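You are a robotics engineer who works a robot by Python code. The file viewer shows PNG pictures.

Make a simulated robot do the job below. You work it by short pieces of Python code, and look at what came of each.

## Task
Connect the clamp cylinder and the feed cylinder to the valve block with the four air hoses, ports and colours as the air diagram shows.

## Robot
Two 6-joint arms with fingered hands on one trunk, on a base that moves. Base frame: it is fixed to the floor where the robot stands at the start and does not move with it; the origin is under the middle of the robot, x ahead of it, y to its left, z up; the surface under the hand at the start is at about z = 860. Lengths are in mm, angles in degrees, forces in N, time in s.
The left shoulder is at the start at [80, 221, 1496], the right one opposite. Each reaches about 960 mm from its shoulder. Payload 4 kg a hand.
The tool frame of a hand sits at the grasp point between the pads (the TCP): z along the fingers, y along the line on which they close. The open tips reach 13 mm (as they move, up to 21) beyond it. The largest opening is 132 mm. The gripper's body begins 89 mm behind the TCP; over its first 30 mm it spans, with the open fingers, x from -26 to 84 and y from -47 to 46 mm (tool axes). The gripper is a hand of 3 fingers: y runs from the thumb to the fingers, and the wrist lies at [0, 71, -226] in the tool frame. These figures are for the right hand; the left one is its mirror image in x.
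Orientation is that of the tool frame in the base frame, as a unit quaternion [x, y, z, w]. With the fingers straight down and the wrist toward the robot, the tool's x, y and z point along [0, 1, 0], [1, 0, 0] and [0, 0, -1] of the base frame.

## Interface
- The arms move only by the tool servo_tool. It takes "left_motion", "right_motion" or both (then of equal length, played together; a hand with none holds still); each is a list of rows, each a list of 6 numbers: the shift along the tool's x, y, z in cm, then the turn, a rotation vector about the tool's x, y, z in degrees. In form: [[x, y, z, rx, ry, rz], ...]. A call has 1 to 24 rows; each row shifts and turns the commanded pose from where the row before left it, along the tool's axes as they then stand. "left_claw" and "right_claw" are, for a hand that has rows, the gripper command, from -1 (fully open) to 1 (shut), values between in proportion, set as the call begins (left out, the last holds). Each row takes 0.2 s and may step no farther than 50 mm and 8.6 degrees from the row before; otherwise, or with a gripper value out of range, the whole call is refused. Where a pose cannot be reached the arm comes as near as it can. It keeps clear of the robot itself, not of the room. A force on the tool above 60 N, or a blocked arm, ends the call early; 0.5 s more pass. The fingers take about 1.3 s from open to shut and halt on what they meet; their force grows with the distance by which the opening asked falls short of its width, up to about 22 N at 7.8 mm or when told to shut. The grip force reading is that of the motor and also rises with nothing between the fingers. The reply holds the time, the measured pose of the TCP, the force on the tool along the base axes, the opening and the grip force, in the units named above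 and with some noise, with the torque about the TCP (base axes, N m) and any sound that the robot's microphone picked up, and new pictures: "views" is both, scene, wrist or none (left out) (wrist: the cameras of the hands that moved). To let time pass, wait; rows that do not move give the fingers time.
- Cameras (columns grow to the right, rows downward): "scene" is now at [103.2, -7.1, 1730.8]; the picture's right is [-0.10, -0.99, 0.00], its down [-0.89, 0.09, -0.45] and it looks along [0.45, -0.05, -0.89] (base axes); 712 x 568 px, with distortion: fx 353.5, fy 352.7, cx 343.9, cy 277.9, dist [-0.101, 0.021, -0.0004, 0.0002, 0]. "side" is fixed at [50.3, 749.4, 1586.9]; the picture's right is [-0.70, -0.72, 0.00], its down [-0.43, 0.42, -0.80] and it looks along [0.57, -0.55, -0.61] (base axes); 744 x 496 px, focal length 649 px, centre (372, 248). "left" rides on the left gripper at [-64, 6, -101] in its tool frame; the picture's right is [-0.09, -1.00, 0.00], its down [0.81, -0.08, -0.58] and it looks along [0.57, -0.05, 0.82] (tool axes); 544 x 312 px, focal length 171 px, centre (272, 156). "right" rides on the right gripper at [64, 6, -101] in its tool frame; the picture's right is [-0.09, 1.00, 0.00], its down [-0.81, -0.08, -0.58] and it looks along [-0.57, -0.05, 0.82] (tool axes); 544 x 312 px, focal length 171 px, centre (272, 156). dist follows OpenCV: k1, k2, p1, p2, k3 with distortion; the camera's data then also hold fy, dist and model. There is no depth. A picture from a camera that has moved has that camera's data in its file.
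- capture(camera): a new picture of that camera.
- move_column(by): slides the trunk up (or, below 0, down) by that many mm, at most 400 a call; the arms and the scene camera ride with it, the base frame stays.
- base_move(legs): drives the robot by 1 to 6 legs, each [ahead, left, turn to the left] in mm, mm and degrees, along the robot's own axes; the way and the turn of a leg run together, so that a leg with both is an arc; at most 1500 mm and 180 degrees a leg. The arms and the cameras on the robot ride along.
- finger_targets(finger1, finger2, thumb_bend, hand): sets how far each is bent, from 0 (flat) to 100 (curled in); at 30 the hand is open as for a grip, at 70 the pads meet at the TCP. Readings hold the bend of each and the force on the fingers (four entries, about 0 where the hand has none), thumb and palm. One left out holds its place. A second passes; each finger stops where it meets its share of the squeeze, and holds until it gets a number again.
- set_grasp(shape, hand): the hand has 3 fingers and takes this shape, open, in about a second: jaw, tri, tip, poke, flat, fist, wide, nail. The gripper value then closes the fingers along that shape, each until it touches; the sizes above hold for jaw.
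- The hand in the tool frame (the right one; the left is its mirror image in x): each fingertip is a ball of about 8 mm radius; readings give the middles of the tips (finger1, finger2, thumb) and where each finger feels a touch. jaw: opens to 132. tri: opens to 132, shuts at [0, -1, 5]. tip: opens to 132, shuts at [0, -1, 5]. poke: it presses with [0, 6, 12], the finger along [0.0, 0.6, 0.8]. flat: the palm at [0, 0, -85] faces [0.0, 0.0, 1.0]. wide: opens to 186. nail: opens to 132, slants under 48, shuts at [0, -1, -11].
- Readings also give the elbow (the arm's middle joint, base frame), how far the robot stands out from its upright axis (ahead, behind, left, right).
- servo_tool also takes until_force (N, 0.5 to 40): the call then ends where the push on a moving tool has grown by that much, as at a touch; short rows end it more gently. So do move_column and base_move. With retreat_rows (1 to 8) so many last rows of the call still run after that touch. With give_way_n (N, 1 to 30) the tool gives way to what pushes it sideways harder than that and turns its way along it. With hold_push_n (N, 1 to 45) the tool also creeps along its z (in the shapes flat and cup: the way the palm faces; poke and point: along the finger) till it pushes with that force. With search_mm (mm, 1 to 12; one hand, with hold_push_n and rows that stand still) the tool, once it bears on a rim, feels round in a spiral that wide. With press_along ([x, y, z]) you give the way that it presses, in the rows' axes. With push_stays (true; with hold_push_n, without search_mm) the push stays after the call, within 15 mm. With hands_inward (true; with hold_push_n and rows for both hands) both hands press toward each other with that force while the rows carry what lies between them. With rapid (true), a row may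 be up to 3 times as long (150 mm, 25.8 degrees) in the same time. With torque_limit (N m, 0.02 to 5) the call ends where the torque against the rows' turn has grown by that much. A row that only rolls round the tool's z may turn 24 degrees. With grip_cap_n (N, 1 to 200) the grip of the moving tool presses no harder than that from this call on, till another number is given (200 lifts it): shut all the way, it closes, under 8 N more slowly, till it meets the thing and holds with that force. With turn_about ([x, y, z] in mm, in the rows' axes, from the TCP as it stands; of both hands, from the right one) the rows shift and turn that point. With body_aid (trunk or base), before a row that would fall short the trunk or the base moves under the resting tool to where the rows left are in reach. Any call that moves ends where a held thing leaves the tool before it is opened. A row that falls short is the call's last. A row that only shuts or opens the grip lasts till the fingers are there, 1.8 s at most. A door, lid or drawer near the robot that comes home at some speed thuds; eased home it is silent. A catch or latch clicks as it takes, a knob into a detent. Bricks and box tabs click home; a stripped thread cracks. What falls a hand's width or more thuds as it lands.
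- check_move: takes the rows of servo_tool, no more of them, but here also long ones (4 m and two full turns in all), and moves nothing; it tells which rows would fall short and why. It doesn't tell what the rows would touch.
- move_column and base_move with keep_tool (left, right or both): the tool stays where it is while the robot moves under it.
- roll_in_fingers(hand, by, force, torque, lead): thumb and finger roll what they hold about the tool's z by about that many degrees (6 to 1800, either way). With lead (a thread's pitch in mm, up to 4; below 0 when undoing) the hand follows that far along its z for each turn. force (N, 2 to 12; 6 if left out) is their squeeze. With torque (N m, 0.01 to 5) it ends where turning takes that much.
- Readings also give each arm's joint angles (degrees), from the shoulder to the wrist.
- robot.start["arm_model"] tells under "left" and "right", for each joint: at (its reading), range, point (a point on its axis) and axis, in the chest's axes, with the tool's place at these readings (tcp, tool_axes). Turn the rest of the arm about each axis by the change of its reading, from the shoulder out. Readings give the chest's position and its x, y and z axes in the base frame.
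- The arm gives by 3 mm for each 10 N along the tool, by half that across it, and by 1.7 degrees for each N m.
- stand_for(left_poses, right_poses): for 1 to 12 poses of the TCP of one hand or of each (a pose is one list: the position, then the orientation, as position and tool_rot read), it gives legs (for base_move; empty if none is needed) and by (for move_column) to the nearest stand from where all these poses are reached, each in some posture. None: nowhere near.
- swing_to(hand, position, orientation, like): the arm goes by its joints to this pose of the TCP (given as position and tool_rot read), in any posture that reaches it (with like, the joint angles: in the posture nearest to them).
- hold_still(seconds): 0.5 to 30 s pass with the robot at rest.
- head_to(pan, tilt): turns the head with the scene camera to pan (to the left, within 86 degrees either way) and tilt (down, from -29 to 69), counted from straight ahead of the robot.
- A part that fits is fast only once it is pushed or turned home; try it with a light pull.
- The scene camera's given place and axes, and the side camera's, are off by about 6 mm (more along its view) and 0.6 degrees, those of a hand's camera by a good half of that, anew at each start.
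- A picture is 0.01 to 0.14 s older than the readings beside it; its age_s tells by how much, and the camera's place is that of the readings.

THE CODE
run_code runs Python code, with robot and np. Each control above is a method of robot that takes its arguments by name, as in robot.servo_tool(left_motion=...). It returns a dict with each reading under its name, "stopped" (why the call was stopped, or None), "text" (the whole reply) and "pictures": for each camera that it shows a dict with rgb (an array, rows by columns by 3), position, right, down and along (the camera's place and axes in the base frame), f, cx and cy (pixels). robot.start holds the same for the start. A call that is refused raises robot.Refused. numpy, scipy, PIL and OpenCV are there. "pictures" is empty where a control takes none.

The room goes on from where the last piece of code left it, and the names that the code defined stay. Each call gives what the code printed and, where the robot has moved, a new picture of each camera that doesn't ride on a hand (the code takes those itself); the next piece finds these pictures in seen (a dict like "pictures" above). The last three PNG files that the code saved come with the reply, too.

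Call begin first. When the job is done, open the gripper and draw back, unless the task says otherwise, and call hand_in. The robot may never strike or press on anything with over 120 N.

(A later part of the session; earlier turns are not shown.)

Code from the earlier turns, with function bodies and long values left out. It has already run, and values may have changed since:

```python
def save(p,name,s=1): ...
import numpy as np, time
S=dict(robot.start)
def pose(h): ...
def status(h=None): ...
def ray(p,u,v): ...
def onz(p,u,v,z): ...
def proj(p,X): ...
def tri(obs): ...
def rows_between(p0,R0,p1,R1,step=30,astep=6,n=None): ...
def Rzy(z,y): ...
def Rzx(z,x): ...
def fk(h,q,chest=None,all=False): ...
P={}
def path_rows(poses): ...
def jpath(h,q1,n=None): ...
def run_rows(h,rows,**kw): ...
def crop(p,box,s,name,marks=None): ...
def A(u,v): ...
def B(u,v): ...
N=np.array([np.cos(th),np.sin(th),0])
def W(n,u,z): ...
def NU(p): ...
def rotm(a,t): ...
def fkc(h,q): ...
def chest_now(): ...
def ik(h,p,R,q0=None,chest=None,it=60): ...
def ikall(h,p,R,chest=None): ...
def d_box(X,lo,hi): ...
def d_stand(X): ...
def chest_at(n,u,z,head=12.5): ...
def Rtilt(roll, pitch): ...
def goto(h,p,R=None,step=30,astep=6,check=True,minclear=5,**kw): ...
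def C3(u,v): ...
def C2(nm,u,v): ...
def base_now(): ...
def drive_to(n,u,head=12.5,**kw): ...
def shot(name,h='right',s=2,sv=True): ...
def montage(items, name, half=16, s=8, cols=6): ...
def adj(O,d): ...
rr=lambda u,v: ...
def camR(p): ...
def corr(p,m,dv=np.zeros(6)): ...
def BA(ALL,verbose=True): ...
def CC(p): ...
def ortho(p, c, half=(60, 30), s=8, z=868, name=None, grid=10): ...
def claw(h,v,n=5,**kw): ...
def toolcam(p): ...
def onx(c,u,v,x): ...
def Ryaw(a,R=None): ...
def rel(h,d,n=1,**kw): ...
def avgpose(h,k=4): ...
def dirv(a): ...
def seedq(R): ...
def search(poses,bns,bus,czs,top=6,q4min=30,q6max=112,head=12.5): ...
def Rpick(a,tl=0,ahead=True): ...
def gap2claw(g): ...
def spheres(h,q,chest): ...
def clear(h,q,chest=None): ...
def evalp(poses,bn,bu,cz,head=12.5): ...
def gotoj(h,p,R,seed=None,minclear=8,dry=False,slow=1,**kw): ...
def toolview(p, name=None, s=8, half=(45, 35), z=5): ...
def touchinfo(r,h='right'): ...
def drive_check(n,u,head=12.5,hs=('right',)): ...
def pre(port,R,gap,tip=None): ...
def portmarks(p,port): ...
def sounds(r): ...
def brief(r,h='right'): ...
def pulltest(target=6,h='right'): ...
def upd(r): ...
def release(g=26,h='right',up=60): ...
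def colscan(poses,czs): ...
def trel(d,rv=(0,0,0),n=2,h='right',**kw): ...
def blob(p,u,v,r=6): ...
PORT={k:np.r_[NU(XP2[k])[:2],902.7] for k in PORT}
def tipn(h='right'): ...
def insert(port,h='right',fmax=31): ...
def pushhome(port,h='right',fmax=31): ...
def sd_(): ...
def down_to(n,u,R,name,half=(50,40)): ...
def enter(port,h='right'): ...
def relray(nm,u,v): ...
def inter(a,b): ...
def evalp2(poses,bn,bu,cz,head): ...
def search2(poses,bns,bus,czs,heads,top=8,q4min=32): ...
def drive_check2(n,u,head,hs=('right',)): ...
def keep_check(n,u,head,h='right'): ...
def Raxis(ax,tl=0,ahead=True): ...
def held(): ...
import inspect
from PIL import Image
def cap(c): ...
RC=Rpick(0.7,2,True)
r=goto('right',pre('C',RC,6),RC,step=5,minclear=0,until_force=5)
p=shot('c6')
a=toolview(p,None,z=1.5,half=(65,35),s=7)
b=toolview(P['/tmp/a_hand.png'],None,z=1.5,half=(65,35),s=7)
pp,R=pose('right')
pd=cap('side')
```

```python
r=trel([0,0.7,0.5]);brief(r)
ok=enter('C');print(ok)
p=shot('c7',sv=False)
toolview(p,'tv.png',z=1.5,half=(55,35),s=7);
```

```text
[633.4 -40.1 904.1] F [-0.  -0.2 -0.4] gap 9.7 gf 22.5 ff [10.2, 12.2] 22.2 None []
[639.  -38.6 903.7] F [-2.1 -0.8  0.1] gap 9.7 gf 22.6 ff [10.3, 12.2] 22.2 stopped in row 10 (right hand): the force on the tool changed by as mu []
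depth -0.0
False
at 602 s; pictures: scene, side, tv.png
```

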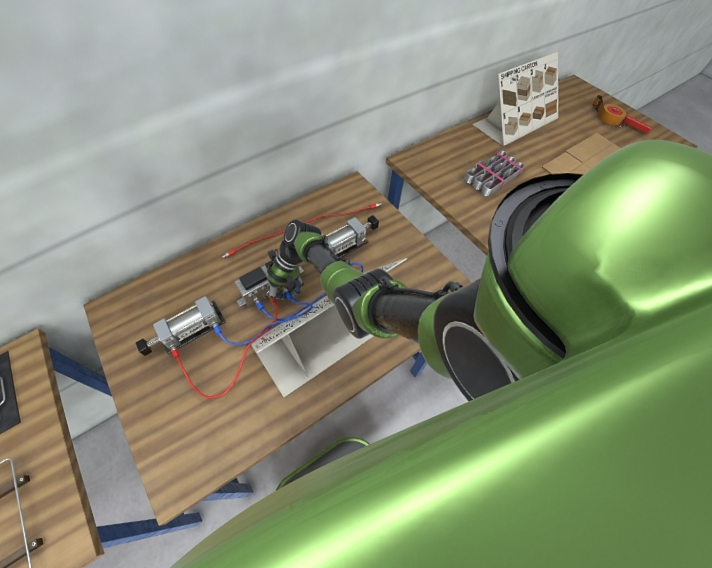

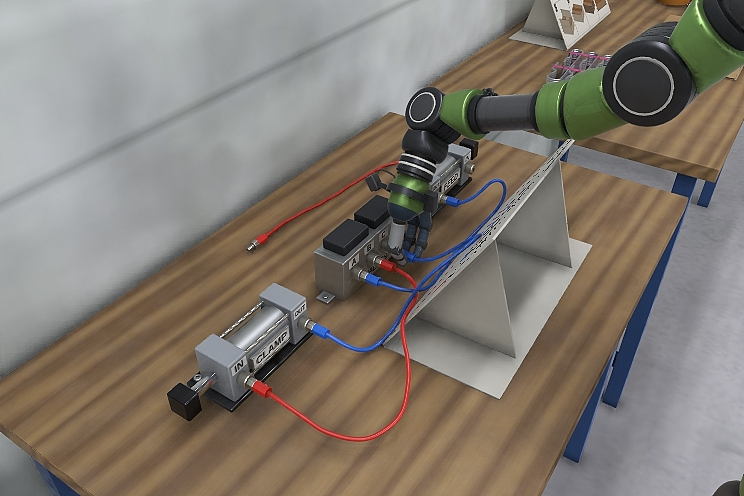

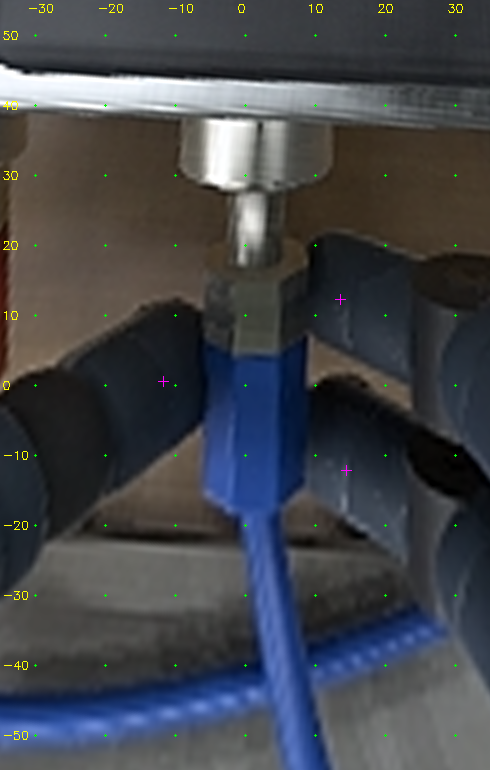

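```python
def probe(port,dz,dy=0,back=3):
    r=rel('right',-back*N,n=2)
    r=rel('right',W(0,dy,dz),n=2);brief(r)
    g=PORT[port][0]-tipn()[0]
    r=rel('right',(g+7)*N,n=int((g+7)*1.5),until_force=4);brief(r)
    d=tipn()[0]-PORT[port][0];print('depth',round(d,1),'tip',tipn().round(1),'M',np.round(NU(S['right_moment']),3));return d>2.3
print(probe('C',-2))
p=shot('c8',sv=False)
toolview(p,'tv.png',z=1.5,half=(55,35),s=7);
```

```text
[637.6 -38.1 902.3] F [-0.2 -0.7 -0.1] gap 9.7 gf 21.9 ff [10.1, 12.2] 22.2 None []
[640.2 -39.2 901.3] F [-2.8  0.1 -0.4] gap 9.6 gf 22.0 ff [10.2, 12.4] 22.6 stopped in row 9 (right hand): the force on the tool changed by as muc []
depth 1.2 tip [672.  -39.8 899.8] M [-0.  0.  0.]
False
at 606 s; pictures: scene, side, tv.png
```

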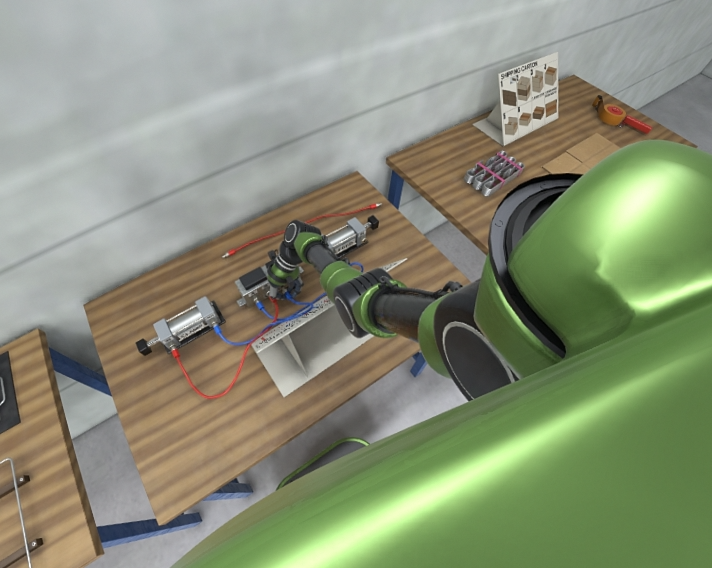

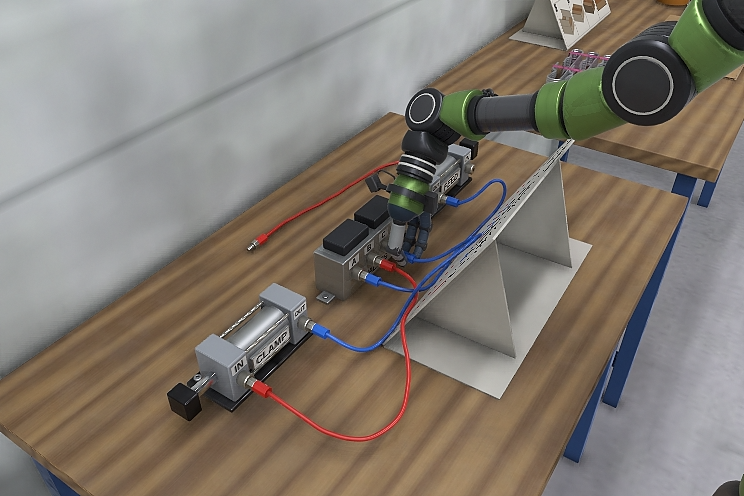

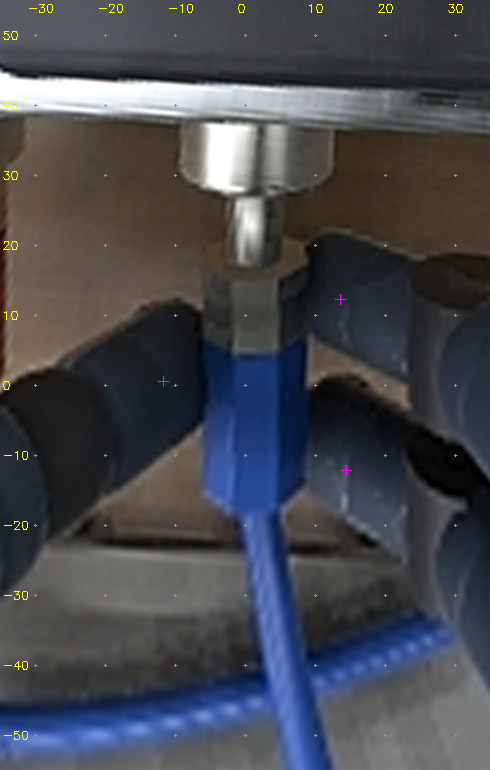

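```python
r=upd(robot.hold_still(seconds=1.0));print(NU(S['right_mean force']) if S.get('right_mean force') is not None else None, NU(S['right_contact_force']))
print(probe('C',-1.8))
r=upd(robot.hold_still(seconds=1.0));print(NU(S['right_contact_force']))
p=shot('c9',sv=False)
toolview(p,'tv.png',z=1.5,half=(55,35),s=7);
```

```text
[-2.   0.2 -0.3] [-1.9  0.1 -0.5]
[637.8 -38.4 900.4] F [-0.5 -0.3  0.1] gap 9.6 gf 22.1 ff [10.7, 12.3] 22.6 None []
[638.3 -39.2 899.4] F [-3.1 -0.4 -0.6] gap 9.6 gf 22.5 ff [10.6, 12.2] 22.6 stopped in row 9 (right hand): the force on the tool changed by as muc []
depth -0.7 tip [670.2 -39.9 897.9] M [-0.1  0.  -0. ]
False
[-1.8  0.2 -1.3]
at 613 s; pictures: scene, side, tv.png
```

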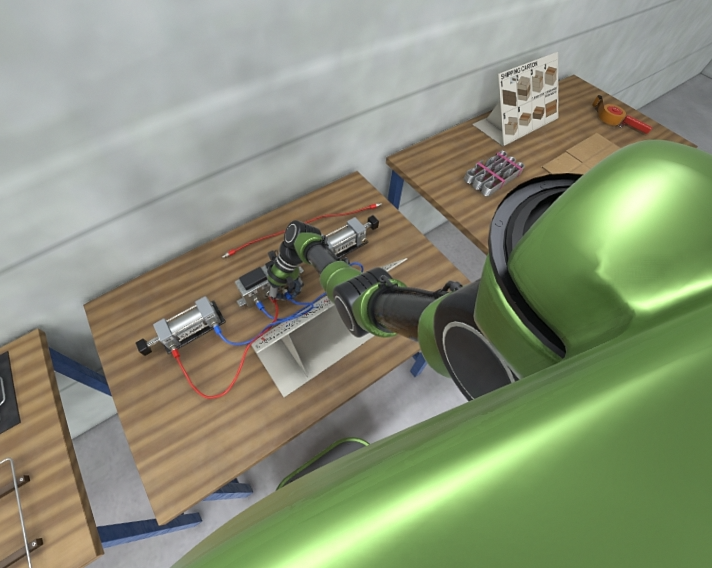

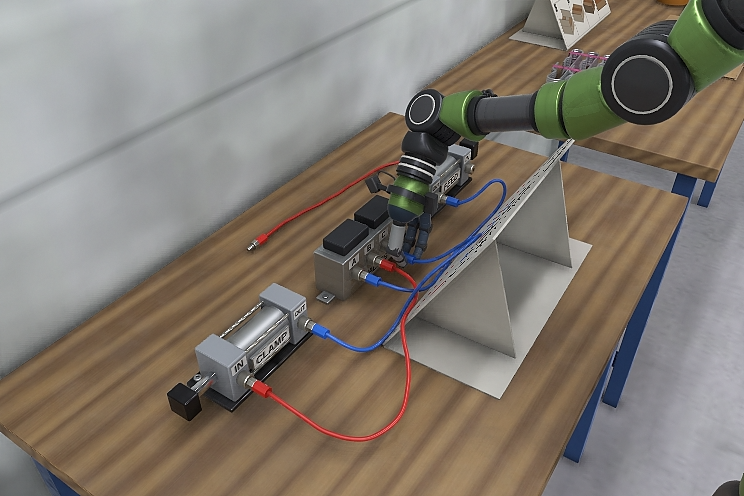

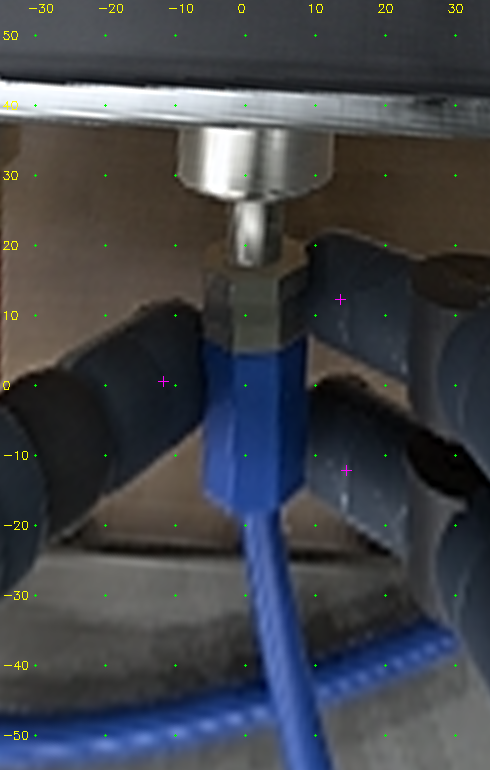

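```python
r=rel('right',-14*N,n=4);brief(r)
p=shot('c10',sv=False)
pd=cap('side')
pp,R=pose('right')
marks=[proj(pd,W(*PORT[k])[None])[0] for k in 'ABC']
marks+= [proj(pd,(W(*PORT[k])-33*N)[None])[0] for k in 'AB']
marks+= [proj(pd,(pp+R.apply(x))[None])[0] for x in ([31.8,1.3,1.5],[-16.2,1.3,1.5])]
print(np.round(marks,1))
crop(pd,(345,225,435,295),12,'side_c.png',marks=marks)
toolview(p,'tv.png',z=1.5,half=(55,25),s=10);
```

```text
[625.4 -39.8 901.1] F [ 1.2 -0.5 -0.6] gap 9.6 gf 22.0 ff [10.9, 12.1] 22.6 None []
[[363.8 279.4]
 [378.3 265.4]
 [392.1 252. ]
 [380.7 286.6]
 [395.  272.2]
 [398.6 256.2]
 [423.1 265.6]]
at 614 s; pictures: scene, side, side_c.png, tv.png
```

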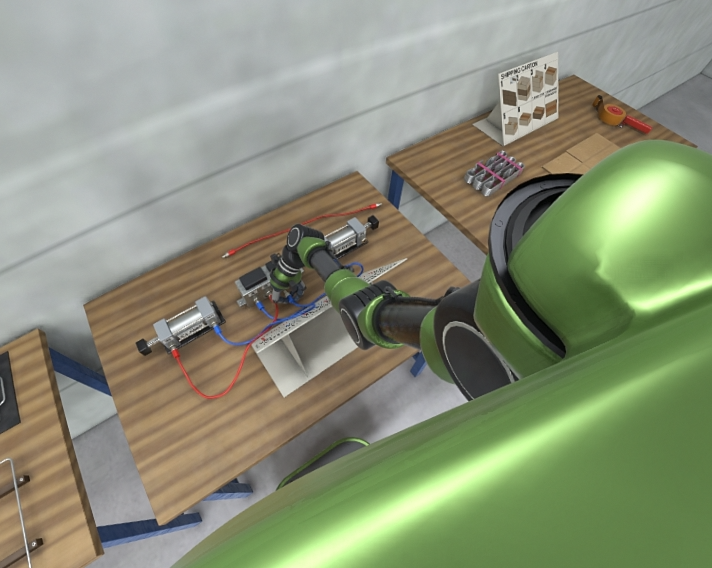

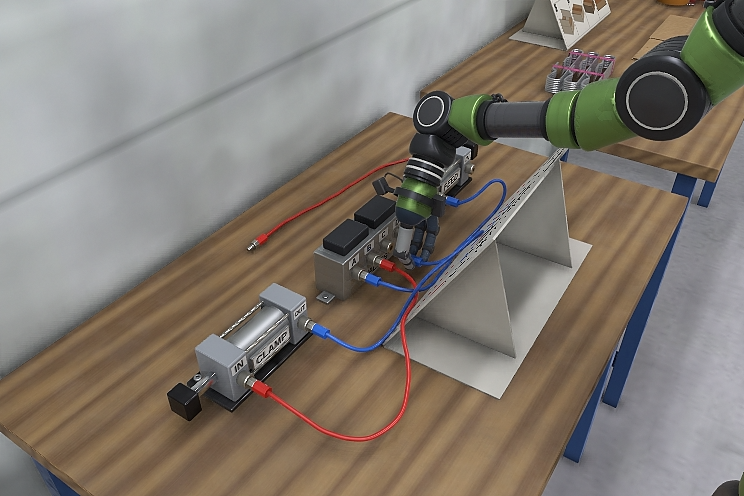

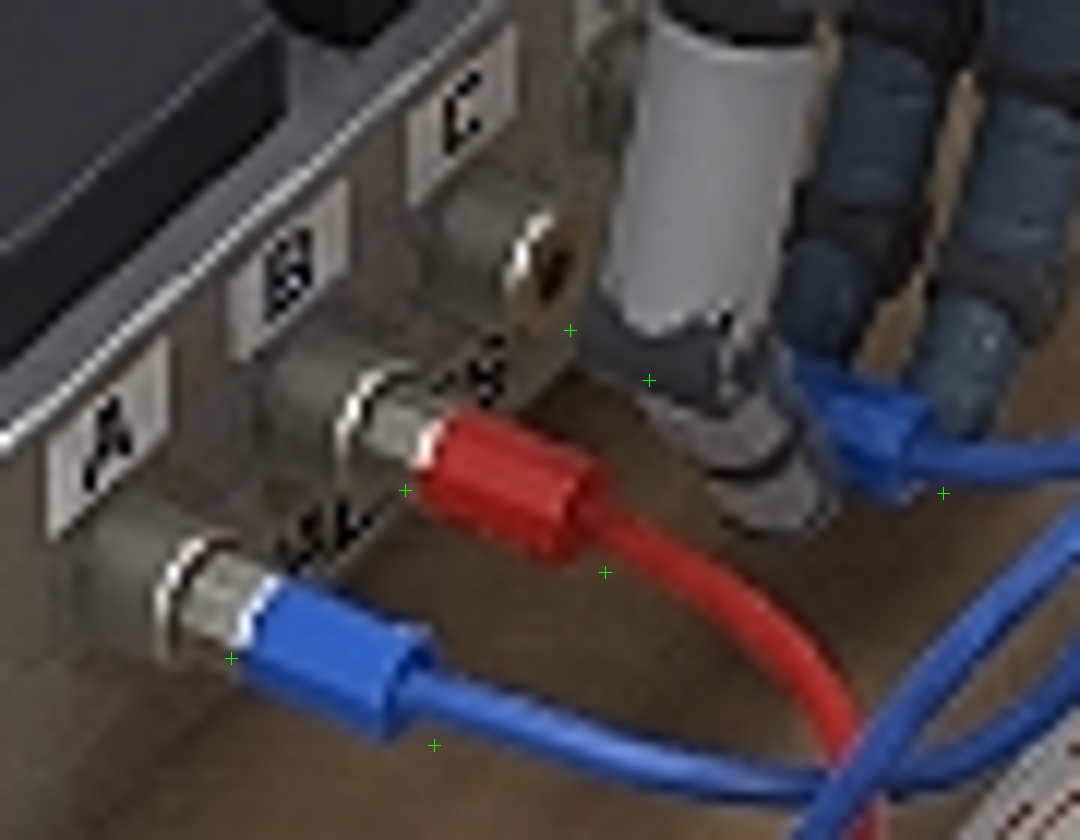

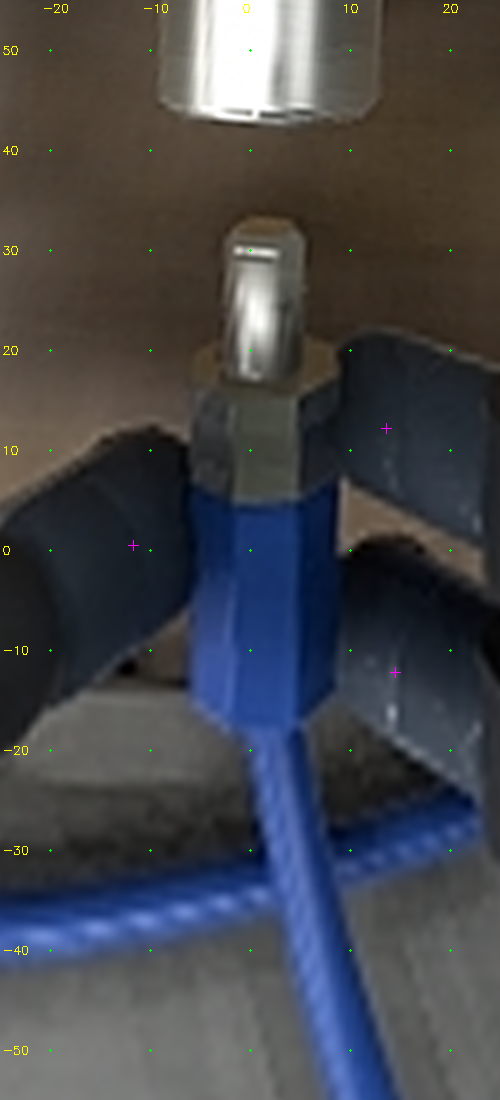

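```python
TIP=np.array([31.8,1.5,4.6])
r=goto('right',pre('C',RC,4)+W(0,0.6,0),RC,step=5,minclear=0);brief(r);held()
g=PORT['C'][0]-tipn()[0]
r=rel('right',(g+7)*N,n=int((g+7)*1.5),until_force=4);brief(r)
print('tip',tipn().round(1),'depth',tipn()[0]-PORT['C'][0])
p=shot('c11',sv=False)
toolview(p,'tv.png',z=4.6,half=(55,25),s=10);
```

```text
[635.3 -39.5 906.4] F [ 0.3 -0.5 -0.4] gap 9.6 gf 21.5 ff [10.9, 11.9] 22.6 None []
[642.4 -39.2 907.1] F [-1.1 -2.4  0.4] gap 9.6 gf 21.6 ff [12.3, 11.4] 21.6 stopped in row 14 (right hand): the force on the tool changed by as mu []
tip [674.2 -40.2 902.5] depth 3.328253431630287
at 619 s; pictures: scene, side, tv.png
```

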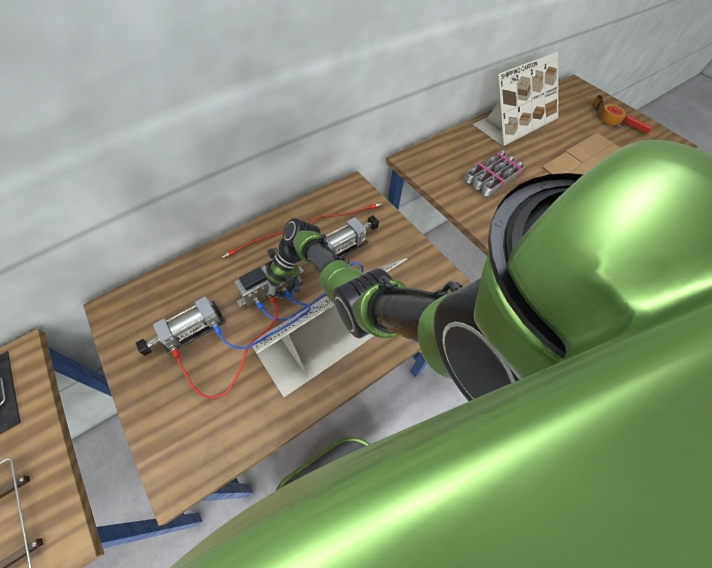

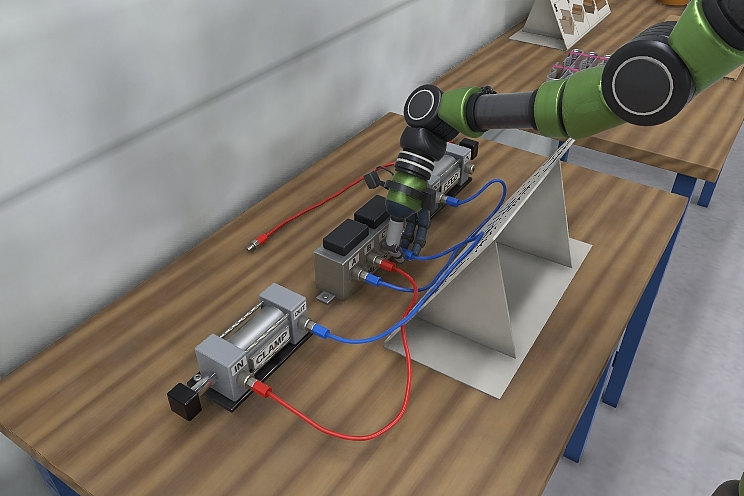

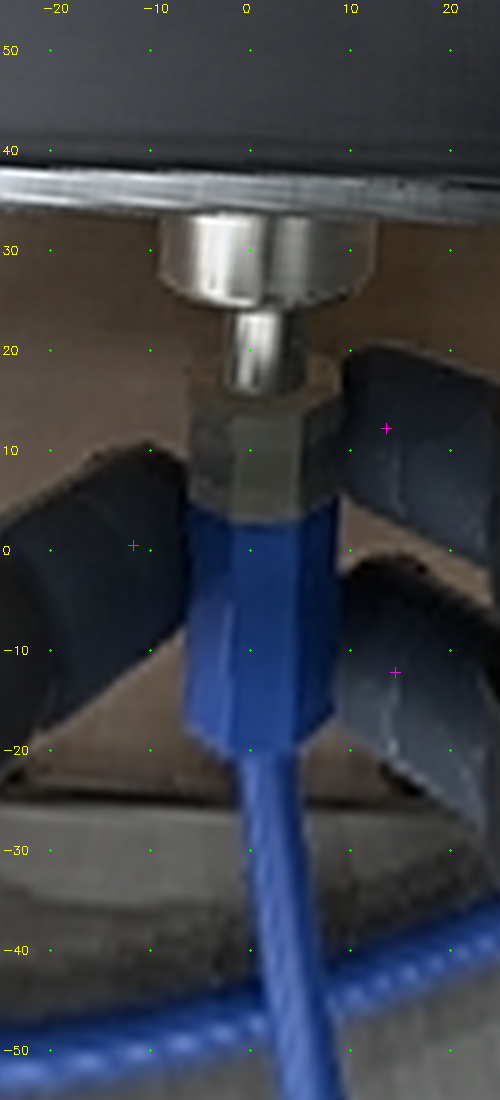

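```python
r=rel('right',W(0,-0.5,0),n=2);brief(r)
ok=pushhome('C',fmax=28);print(ok, tipn()[0]-PORT['C'][0]);touchinfo() if 'touchinfo' in globals() and len(inspect.signature(touchinfo).parameters)==0 else print(S.get('right_touch'))
p=shot('c12',sv=False)
toolview(p,'tv.png',z=4.6,half=(55,25),s=10);
```

```text
[642.4 -39.2 907.2] F [ 0.1 -2.1  0.6] gap 9.6 gf 22.1 ff [12.4, 11.3] 21.5 None []
[643.4 -40.8 905.4] F [-4.4 -2.   0.8] gap 9.7 gf 21.9 ff [12.3, 11.4] 22.6 None []
[647.  -40.5 905.2] F [-4.2 -1.2  0.9] gap 9.7 gf 22.2 ff [12.8, 11.3] 22.6 None []
[647.3 -40.5 905.1] F [-5.3 -0.7  1.4] gap 9.7 gf 21.7 ff [13.1, 11.3] 22.6 None []
[648.1 -41.1 905.6] F [-10.6  -1.3   2. ] gap 9.7 gf 21.7 ff [13.4, 11.3] 22.5 None []
[649.1 -38.1 904.9] F [-13.1  -1.8   1.2] gap 9.7 gf 22.2 ff [13.1, 11.3] 22.6 None []
[649.6 -38.  904.8] F [-13.7  -1.9   3.1] gap 9.7 gf 22.0 ff [13.5, 11.4] 22.5 None []
[651.9 -40.5 906.4] F [-18.5  -1.7   3.6] gap 9.4 gf 22.6 ff [12.8, 11.7] 23.1 None []
HEARD snap
[653.5 -40.6 905.9] F [-15.1  -2.    1.8] gap 10.2 gf 22.1 ff [15.5, 12.3] 23.4 None ['heard: snap']
depth 14.4
True 14.43570922253366
[[11.7, 8.9, 4.0], [-11.0, 8.9, 4.8], [0.1, -6.3, 3.8]]
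at 626 s; pictures: scene, side, tv.png
```

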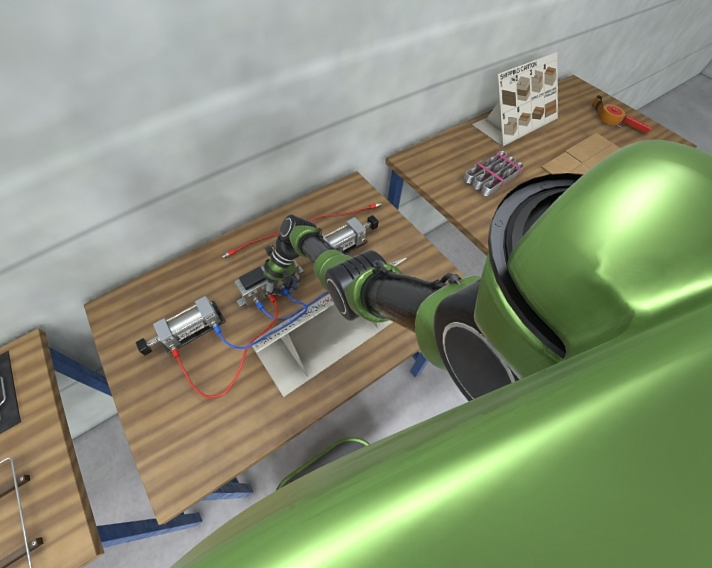

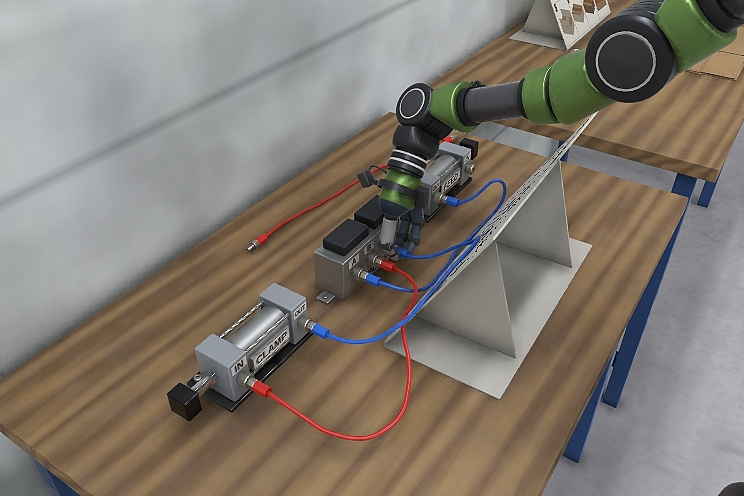

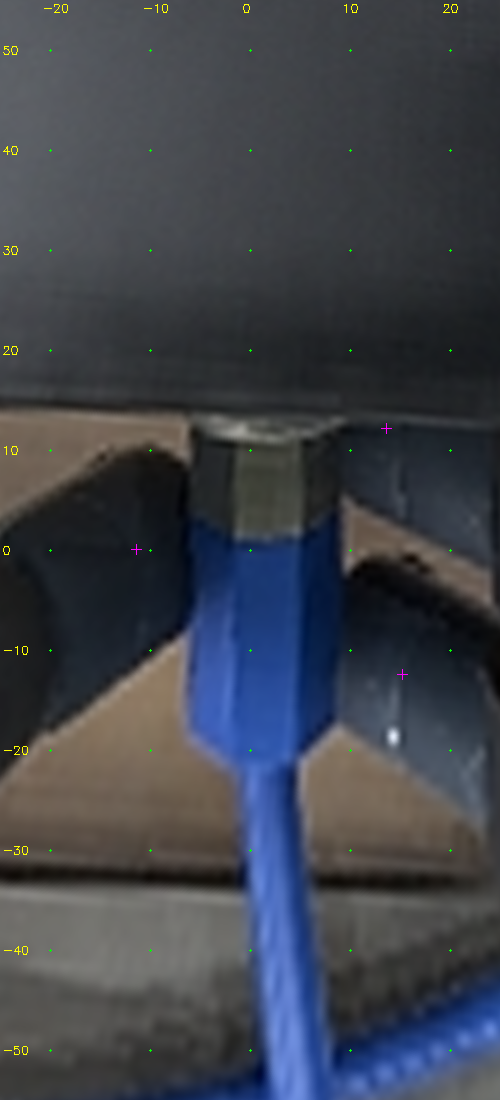

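```python
pulltest();print('depth after',tipn()[0]-PORT['C'][0])
release(23,up=70)
p=shot('c13')
pd=cap('side');crop(pd,(280,150,540,380),4,'side_c.png')
```

```text
[653.4 -40.8 906.2] F [-9.5 -1.4  0.9] gap 10.2 gf 21.8 ff [13.1, 12.5] 23.5 None []
[653.2 -39.6 907.3] F [-3.4 -0.8 -0.7] gap 10.2 gf 22.2 ff [11.8, 12.5] 23.1 None []
[652.7 -39.7 907.7] F [ 4.8 -0.2 -0.6] gap 10.2 gf 21.9 ff [11.4, 12.3] 23.4 None []
[652.7 -40.  906.8] F [ 5.9  0.  -1.8] gap 10.2 gf 21.8 ff [11.3, 12.3] 23.3 None []
[652.8 -40.  906.6] F [ 3.5  0.5 -1.6] gap 10.2 gf 22.0 ff [10.9, 12.3] 23.9 None []
[653.3 -39.3 907.2] F [-1.2  1.3  1.8] gap 10.2 gf 21.6 ff [11.0, 12.5] 24.2 None []
[653.2 -39.3 907.3] F [ 0.3 -0.6  0.1] gap 10.2 gf 21.9 ff [11.3, 12.9] 23.3 None []
depth after 14.153455421221565
[652.2 -38.2 906.5] F [-1.6  1.8  1. ] gap 23.7 gf 0.0 ff [3.9, 0.0] 0.0 None []
[648.5 -39.6 925.3] F [0.2 0.9 0.4] gap 23.4 gf 0.1 ff [0.1, 0.0] 0.0 None []
[643.3 -40.1 977.1] F [ 0.3 -0.6  1.3] gap 23.4 gf 0.2 ff [0.0, 0.0] 0.0 None []
at 635 s; pictures: scene, side, c13.png, side_c.png
```

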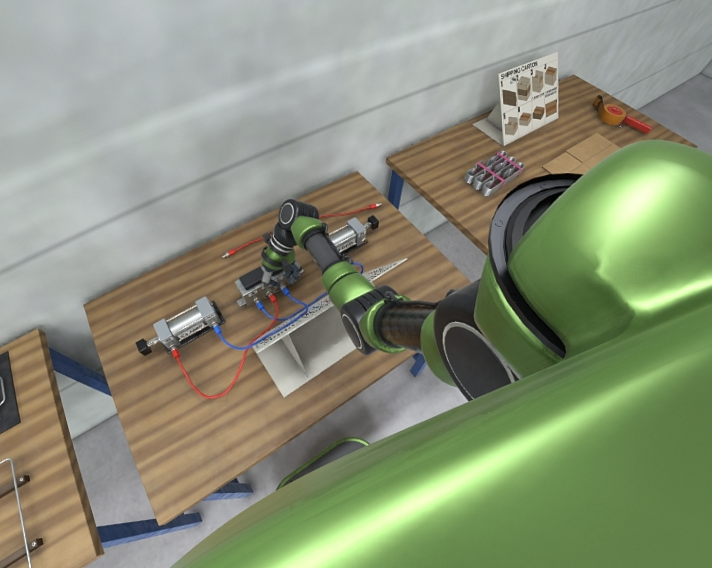

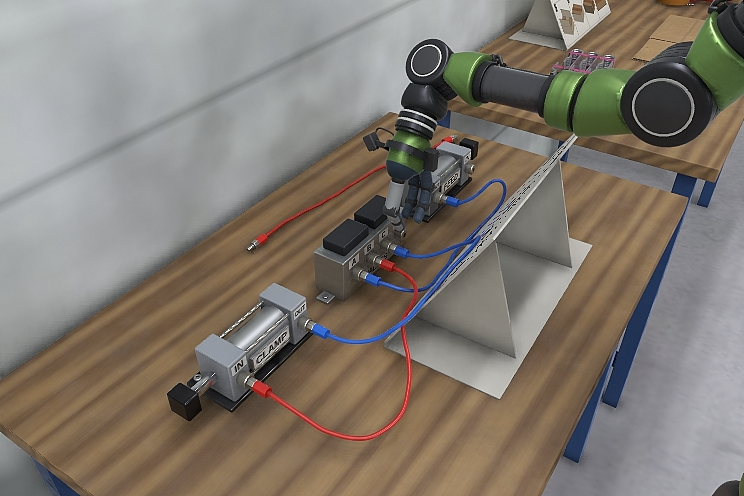

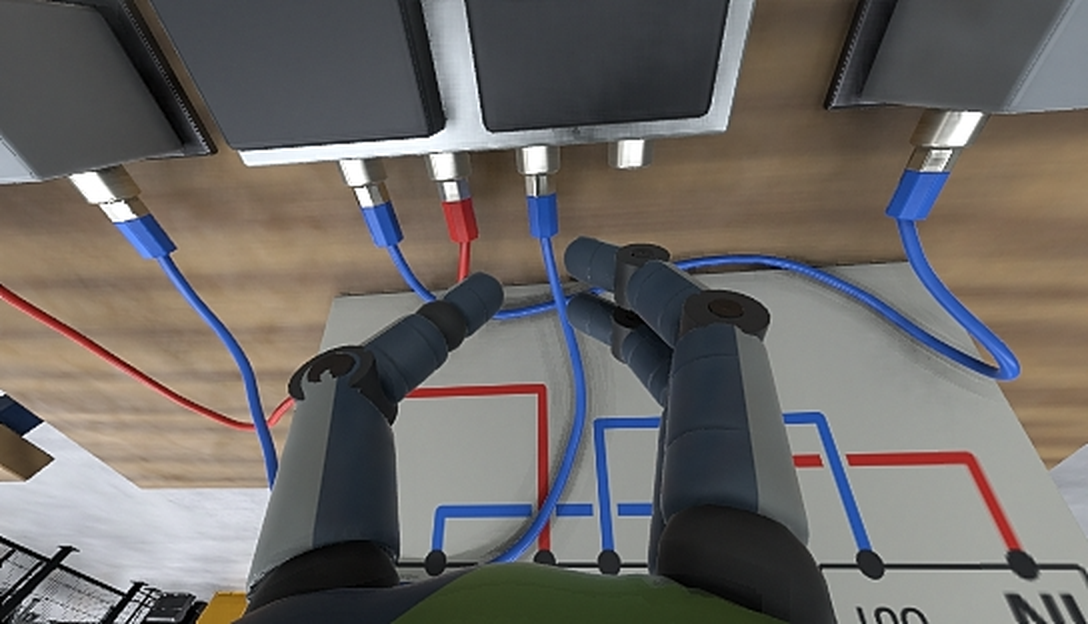

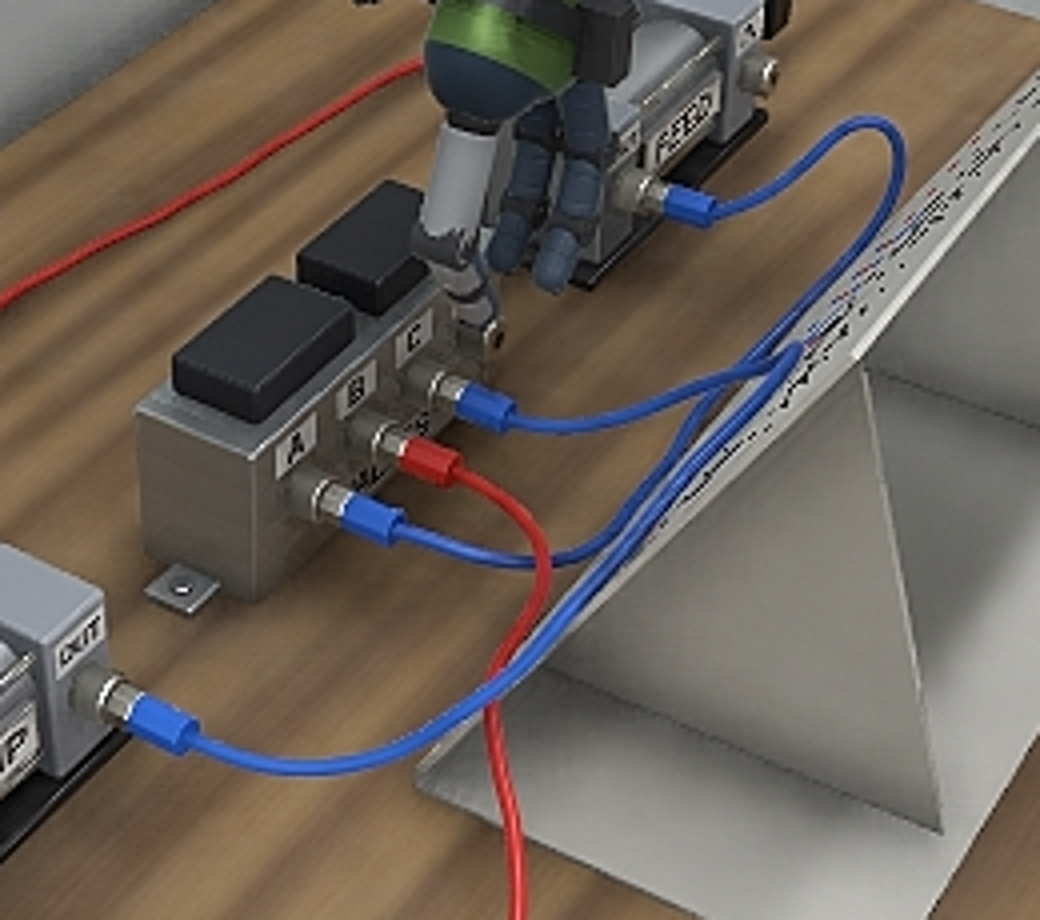

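```python
r=goto('right',W(680,-80,1090),Rpick(-10,0,True));brief(r)
r=goto('right',W(760,-180,1090),Rpick(-60,0,True));brief(r)
p=shot('r1')
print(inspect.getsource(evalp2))
Rp=Rpick(-100,0,True)
res=search2([(W(802,-502,875),Rp),(W(802,-502,1000),Rp)],[60,100,140],[-160,-80,0],[1584],[-10,12.5,30,45],top=10)
```

```text
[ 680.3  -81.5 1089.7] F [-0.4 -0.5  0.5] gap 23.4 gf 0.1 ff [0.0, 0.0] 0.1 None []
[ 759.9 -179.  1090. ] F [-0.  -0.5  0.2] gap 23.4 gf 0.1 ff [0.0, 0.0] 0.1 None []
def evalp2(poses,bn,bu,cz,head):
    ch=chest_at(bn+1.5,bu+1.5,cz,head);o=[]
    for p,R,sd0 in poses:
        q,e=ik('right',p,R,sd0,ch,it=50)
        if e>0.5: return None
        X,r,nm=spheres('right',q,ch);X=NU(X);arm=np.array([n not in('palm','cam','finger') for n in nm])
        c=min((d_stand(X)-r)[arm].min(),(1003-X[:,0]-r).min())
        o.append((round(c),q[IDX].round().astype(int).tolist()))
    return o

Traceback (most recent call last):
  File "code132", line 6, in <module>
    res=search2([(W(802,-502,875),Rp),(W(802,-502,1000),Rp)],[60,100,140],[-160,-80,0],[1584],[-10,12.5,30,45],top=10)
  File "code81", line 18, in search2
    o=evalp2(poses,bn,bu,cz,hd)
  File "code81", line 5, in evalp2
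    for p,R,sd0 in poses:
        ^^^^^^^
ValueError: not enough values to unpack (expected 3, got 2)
at 639 s; pictures: scene, side, r1.png
```

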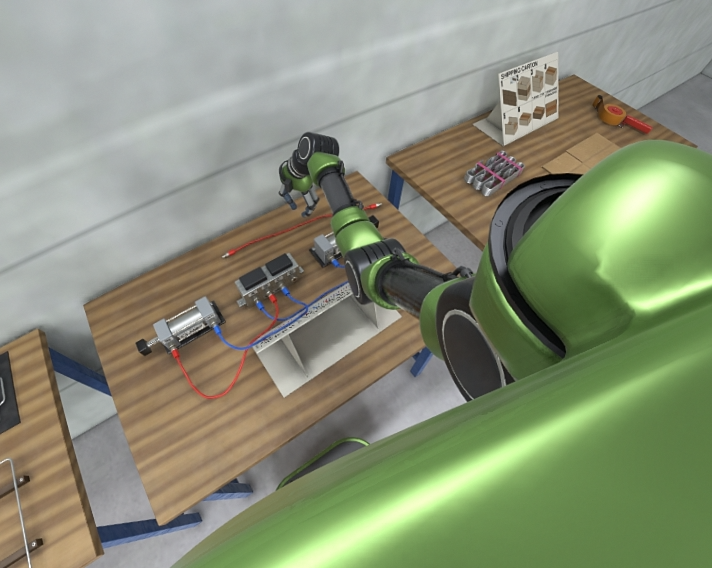

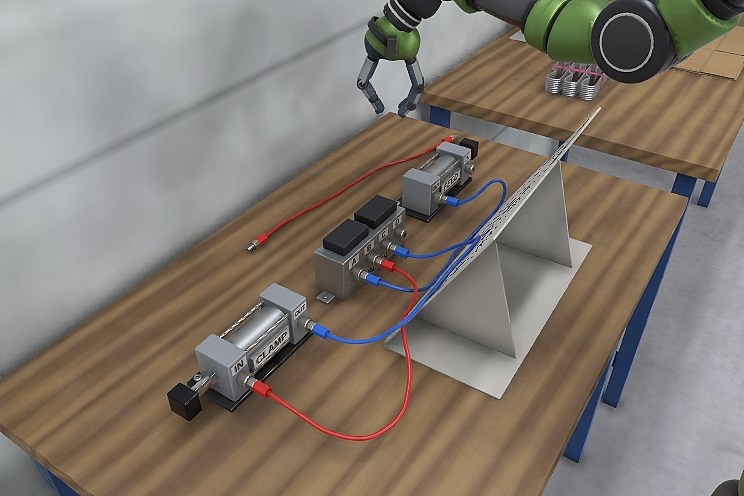

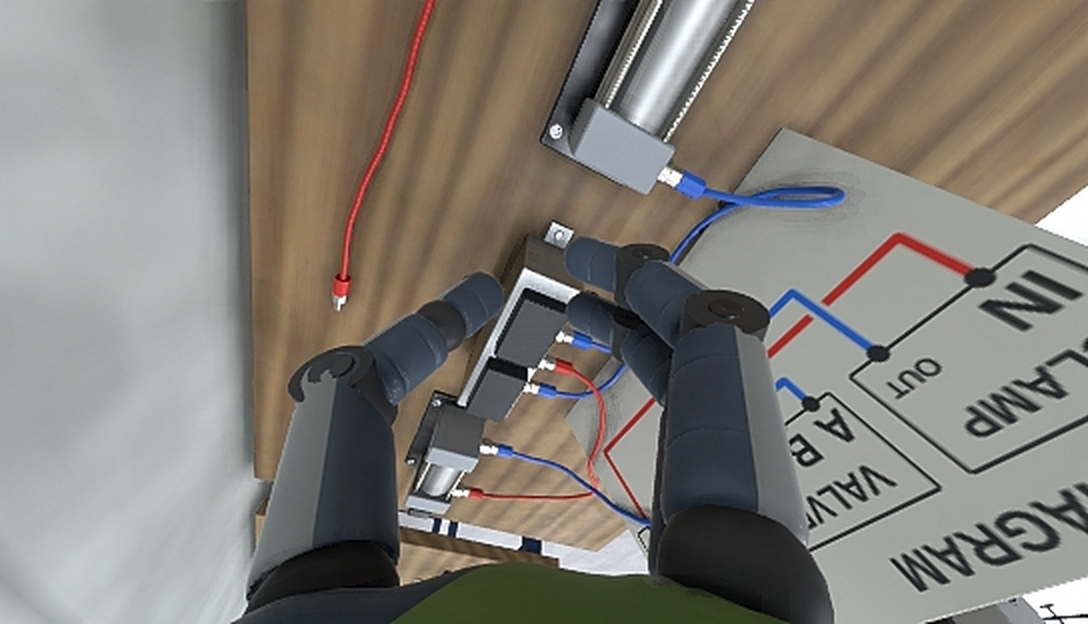

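```python
sdA=np.array([20,20,0,60,20,-50,140.])
Rp=Rpick(-100,0,True)
res=search2([(W(802,-502,875),Rp,sdA),(W(802,-502,1000),Rp,sdA)],[40,70,100,130],[-160,-80,0,80],[1584],[-20,-5,12.5,30],top=12)
print()
TIP=np.array([35.5,1.3,7])
RF=Rpick(0,2,True)
sdB=np.array([5,25,0,50,42,-85,78.])
res=search2([(pre('fIN',RF,8)+[0,0,25],RF,sdB),(pre('fIN',RF,-15),RF,sdB)],[30,45,70,100],[-160,-120,-80,0],[1584],[-20,-5,12.5,30],top=12)
```

```text
(43, 30, 130, -80, 1584, [(81, [43, 30, 35, 22, -28, 148]), (43, [43, 21, 71, 12, -54, 160])])

(84, -5, 100, -160, 1584, [(84, [-13, 25, 54, 42, -85, 79]), (90, [-13, 34, 35, 43, -77, 72])])
(80, 12.5, 30, -160, 1584, [(80, [6, 25, 53, 42, -85, 78]), (87, [5, 34, 34, 43, -77, 71])])
(76, 12.5, 45, -160, 1584, [(76, [6, 22, 58, 42, -87, 79]), (78, [6, 29, 42, 43, -80, 73])])
(71, -5, 100, -120, 1584, [(71, [-9, 26, 52, 42, -87, 76]), (82, [-9, 35, 32, 43, -79, 68])])
(69, 12.5, 70, -160, 1584, [(71, [6, 17, 65, 42, -89, 81]), (69, [6, 23, 52, 42, -83, 76])])
(63, 12.5, 45, -120, 1584, [(63, [10, 23, 57, 41, -89, 76]), (68, [10, 31, 39, 42, -82, 70])])
(62, 12.5, 100, -160, 1584, [(65, [7, 12, 73, 42, -91, 82]), (62, [6, 17, 61, 42, -86, 78])])
(56, 12.5, 70, -120, 1584, [(56, [11, 18, 64, 41, -92, 77]), (56, [10, 25, 50, 41, -85, 72])])
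(52, 12.5, 45, -80, 1584, [(52, [15, 25, 54, 40, -91, 72]), (63, [14, 34, 35, 41, -83, 65])])
(51, 30, 30, -160, 1584, [(53, [28, 14, 70, 41, -93, 78]), (51, [28, 19, 58, 41, -87, 74])])
(47, 30, 45, -160, 1584, [(50, [28, 11, 74, 41, -94, 79]), (47, [28, 17, 62, 41, -89, 75])])
(46, 12.5, 100, -120, 1584, [(49, [12, 13, 71, 41, -94, 78]), (46, [11, 18, 60, 41, -88, 74])])
at 639 s; pictures: none, as the robot has not moved
```

```python
res=search2([(W(802,-502,875),Rp,sdA),(W(802,-502,950),Rp,sdA)],[70,100,130,160],[-160,-80,0,60],[1584,1520,1460],[0,12.5,30,45],top=14)
print(S['stands out'])
```

```text
(51, 45, 160, 0, 1584, [(92, [74, 32, 32, 37, -34, 122]), (51, [74, 24, 59, 26, -50, 137])])
(47, 30, 130, -80, 1584, [(81, [43, 30, 35, 22, -28, 148]), (47, [43, 22, 61, 14, -45, 158])])
(31, 30, 160, -80, 1584, [(51, [45, 22, 47, 20, -33, 149]), (31, [45, 17, 68, 15, -48, 156])])
(30, 45, 130, -80, 1584, [(55, [65, 25, 44, 26, -34, 140]), (30, [65, 19, 66, 19, -49, 150])])
(27, 45, 130, -160, 1584, [(39, [56, 16, 57, 15, -35, 156]), (27, [56, 12, 75, 12, -49, 161])])
(20, 45, 160, 60, 1520, [(45, [79, 35, 39, 33, -44, 126]), (20, [79, 30, 60, 26, -59, 136])])
(19, 45, 160, -80, 1584, [(36, [67, 19, 53, 26, -38, 140]), (19, [67, 15, 72, 20, -51, 148])])
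(15, 45, 160, -160, 1584, [(24, [58, 11, 64, 16, -38, 155]), (15, [58, 8, 81, 13, -51, 160])])
(10, 30, 160, 60, 1520, [(38, [58, 36, 37, 29, -41, 133]), (10, [58, 31, 59, 23, -56, 143])])
(8, 12.5, 160, 0, 1520, [(34, [29, 36, 37, 20, -36, 149]), (8, [29, 30, 59, 15, -52, 156])])
(8, 45, 100, 0, 1520, [(37, [70, 36, 36, 28, -39, 136]), (8, [70, 31, 58, 21, -55, 145])])
(3, 30, 100, -80, 1520, [(16, [42, 29, 48, 14, -39, 157]), (3, [42, 26, 66, 11, -54, 162])])
(-5, 30, 130, 0, 1520, [(16, [51, 32, 43, 23, -40, 144]), (-5, [51, 28, 62, 18, -55, 151])])
(-5, 45, 70, -80, 1520, [(12, [62, 31, 46, 19, -40, 150]), (-5, [62, 27, 64, 15, -54, 156])])
[785.0, 290.0, 811.0, 431.0]
at 639 s; pictures: none, as the robot has not moved
```

```python
print(keep_check(140,-60,36))
res=search2([(W(802,-502,875),Rp,sdA),(W(802,-502,950),Rp,sdA),(W(760,-470,1050),Rpick(-70,0,True),sdA)],[130,140,150],[-80,-60,-40],[1584],[33,36,40],top=6)
for (n,u,z,d) in [(800,-330,1100,-70),(800,-300,1130,-60),(780,-380,1100,-70)]:
    R=Rpick(d,0,True);q,e=ik('right',W(n,u,z),R,np.array(sd_()));print(n,u,z,d,q.round(),round(e,1),clear('right',q))
```

```text
(((22, 'stand', 'elbow'), 0, [21.0, 4.0, 109.0, 18.0, -77.0, 154.0]), 0, 59.0)
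(29, 33, 130, -80, 1584, [(72, [48, 28, 38, 22, -30, 147]), (42, [48, 21, 62, 15, -46, 156]), (29, [50, 15, 88, 30, -77, 130])])
(28, 33, 130, -60, 1584, [(84, [50, 31, 33, 26, -28, 142]), (45, [50, 23, 59, 17, -46, 153]), (28, [52, 17, 86, 31, -77, 128])])
(26, 33, 140, -40, 1584, [(85, [52, 32, 32, 29, -29, 137]), (44, [52, 24, 59, 19, -46, 150]), (26, [55, 17, 85, 32, -79, 126])])
(25, 36, 130, -60, 1584, [(76, [54, 30, 35, 26, -30, 141]), (41, [54, 22, 61, 18, -47, 152]), (25, [57, 16, 87, 31, -78, 127])])
(24, 33, 140, -80, 1584, [(62, [48, 26, 42, 22, -31, 147]), (36, [48, 20, 65, 15, -47, 156]), (24, [51, 14, 90, 30, -78, 130])])
(24, 33, 140, -60, 1584, [(71, [50, 28, 38, 25, -30, 143]), (39, [50, 22, 62, 17, -47, 153]), (24, [53, 15, 88, 31, -78, 128])])
800 -330 1100 -70 [ 25.  59.   0.  22.  33. -54. 122.] 14.0 (154, 'wall', 'finger')
800 -300 1130 -60 [ 23.  62.   0.  18.  37. -60. 114.] 0.2 (146, 'wall', 'finger')
780 -380 1100 -70 [ 29.  59.   0.  22.  34. -57. 118.] 18.6 (158, 'feed', 'finger')
at 639 s; pictures: none, as the robot has not moved
```

```python
r=goto('right',W(790,-250,1100),Rpick(-60,0,True));brief(r)
print(keep_check(135,-55,34))
r=drive_to(135,-55,34,keep_tool='right');brief(r)
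r=claw('right',gap2claw(40));brief(r)
gotoj('right',W(802,-490,990),Rp,seed=sd_(),dry=True)
```

```text
[ 789.7 -250.5 1101.4] F [ 0.3 -0.4 -0.7] gap 23.4 gf 0.1 ff [0.0, 0.1] 0.0 None []
(((17, 'stand', 'elbow'), 0, [29.0, 11.0, 102.0, 23.0, -80.0, 146.0]), 0, 37.0)
base [140.3 -52.6] 34.4 None
[ 789.4 -248.9 1101.4] F [-1.1 -0.1  0.6] gap 23.4 gf 0.0 ff [0.1, 0.0] 0.0 None []
[ 789.7 -248.8 1101.2] F [-0.1  0.4 -0.4] gap 40.0 gf 0.0 ff [0.0, 0.1] 0.0 None []
q [ 51.3  20.1   0.   70.8  15.4 -53.7 155.4] e 0.17546018283606046 (18, 'stand', 'elbow') [[787.0, -250.0, 1103.0], [800.0, -287.0, 1084.0], [810.0, -326.0, 1065.0], [815.0, -367.0, 1046.0], [815.0, -408.0, 1027.0], [811.0, -449.0, 1008.0], [802.0, -490.0, 990.0]]
at 651 s; pictures: scene, side
```

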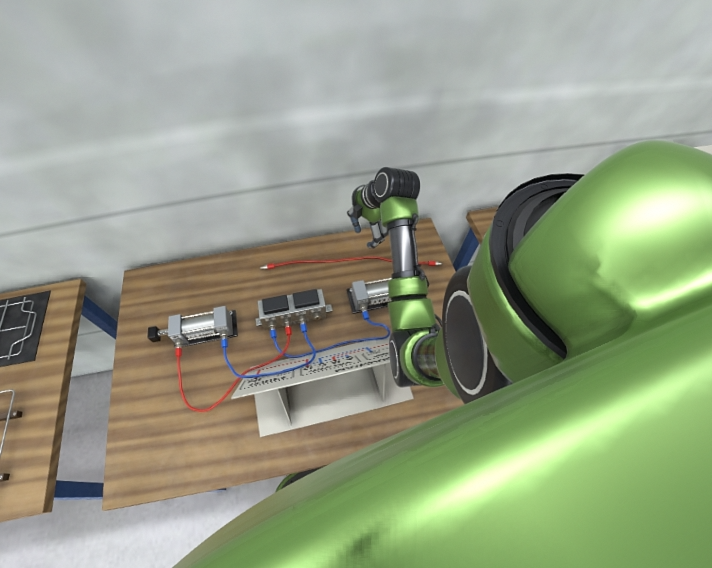

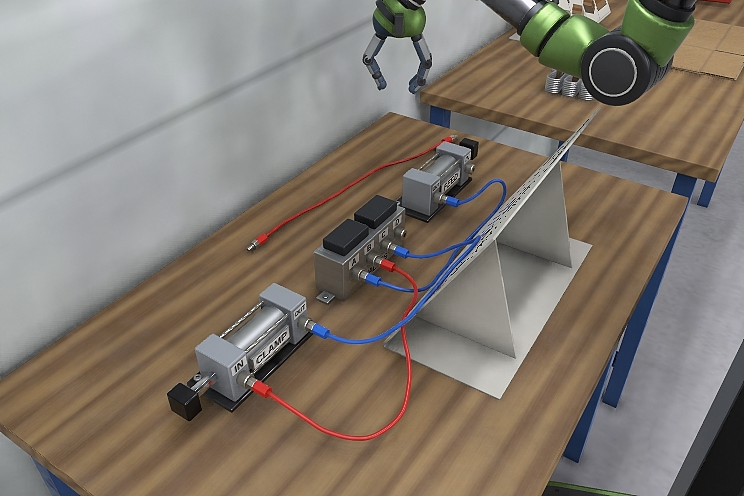

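```python
r=gotoj('right',W(804,-500,990),Rp,seed=sd_());brief(r)
r=goto('right',W(804,-505,925),Rp);brief(r)
p=shot('r2')
ortho(p,(802,-502),half=(60,50),s=8,z=867.3,name='o.png');
```

```text
[ 804.4 -501.6  988.6] F [0.9 0.2 1.2] gap 40.0 gf 0.0 ff [0.0, 0.0] 0.0 None []
[ 804.7 -503.6  924.5] F [-0.1 -0.1  0.4] gap 40.0 gf 0.0 ff [0.0, 0.1] 0.0 None []
at 655 s; pictures: scene, side, r2.png, o.png
```

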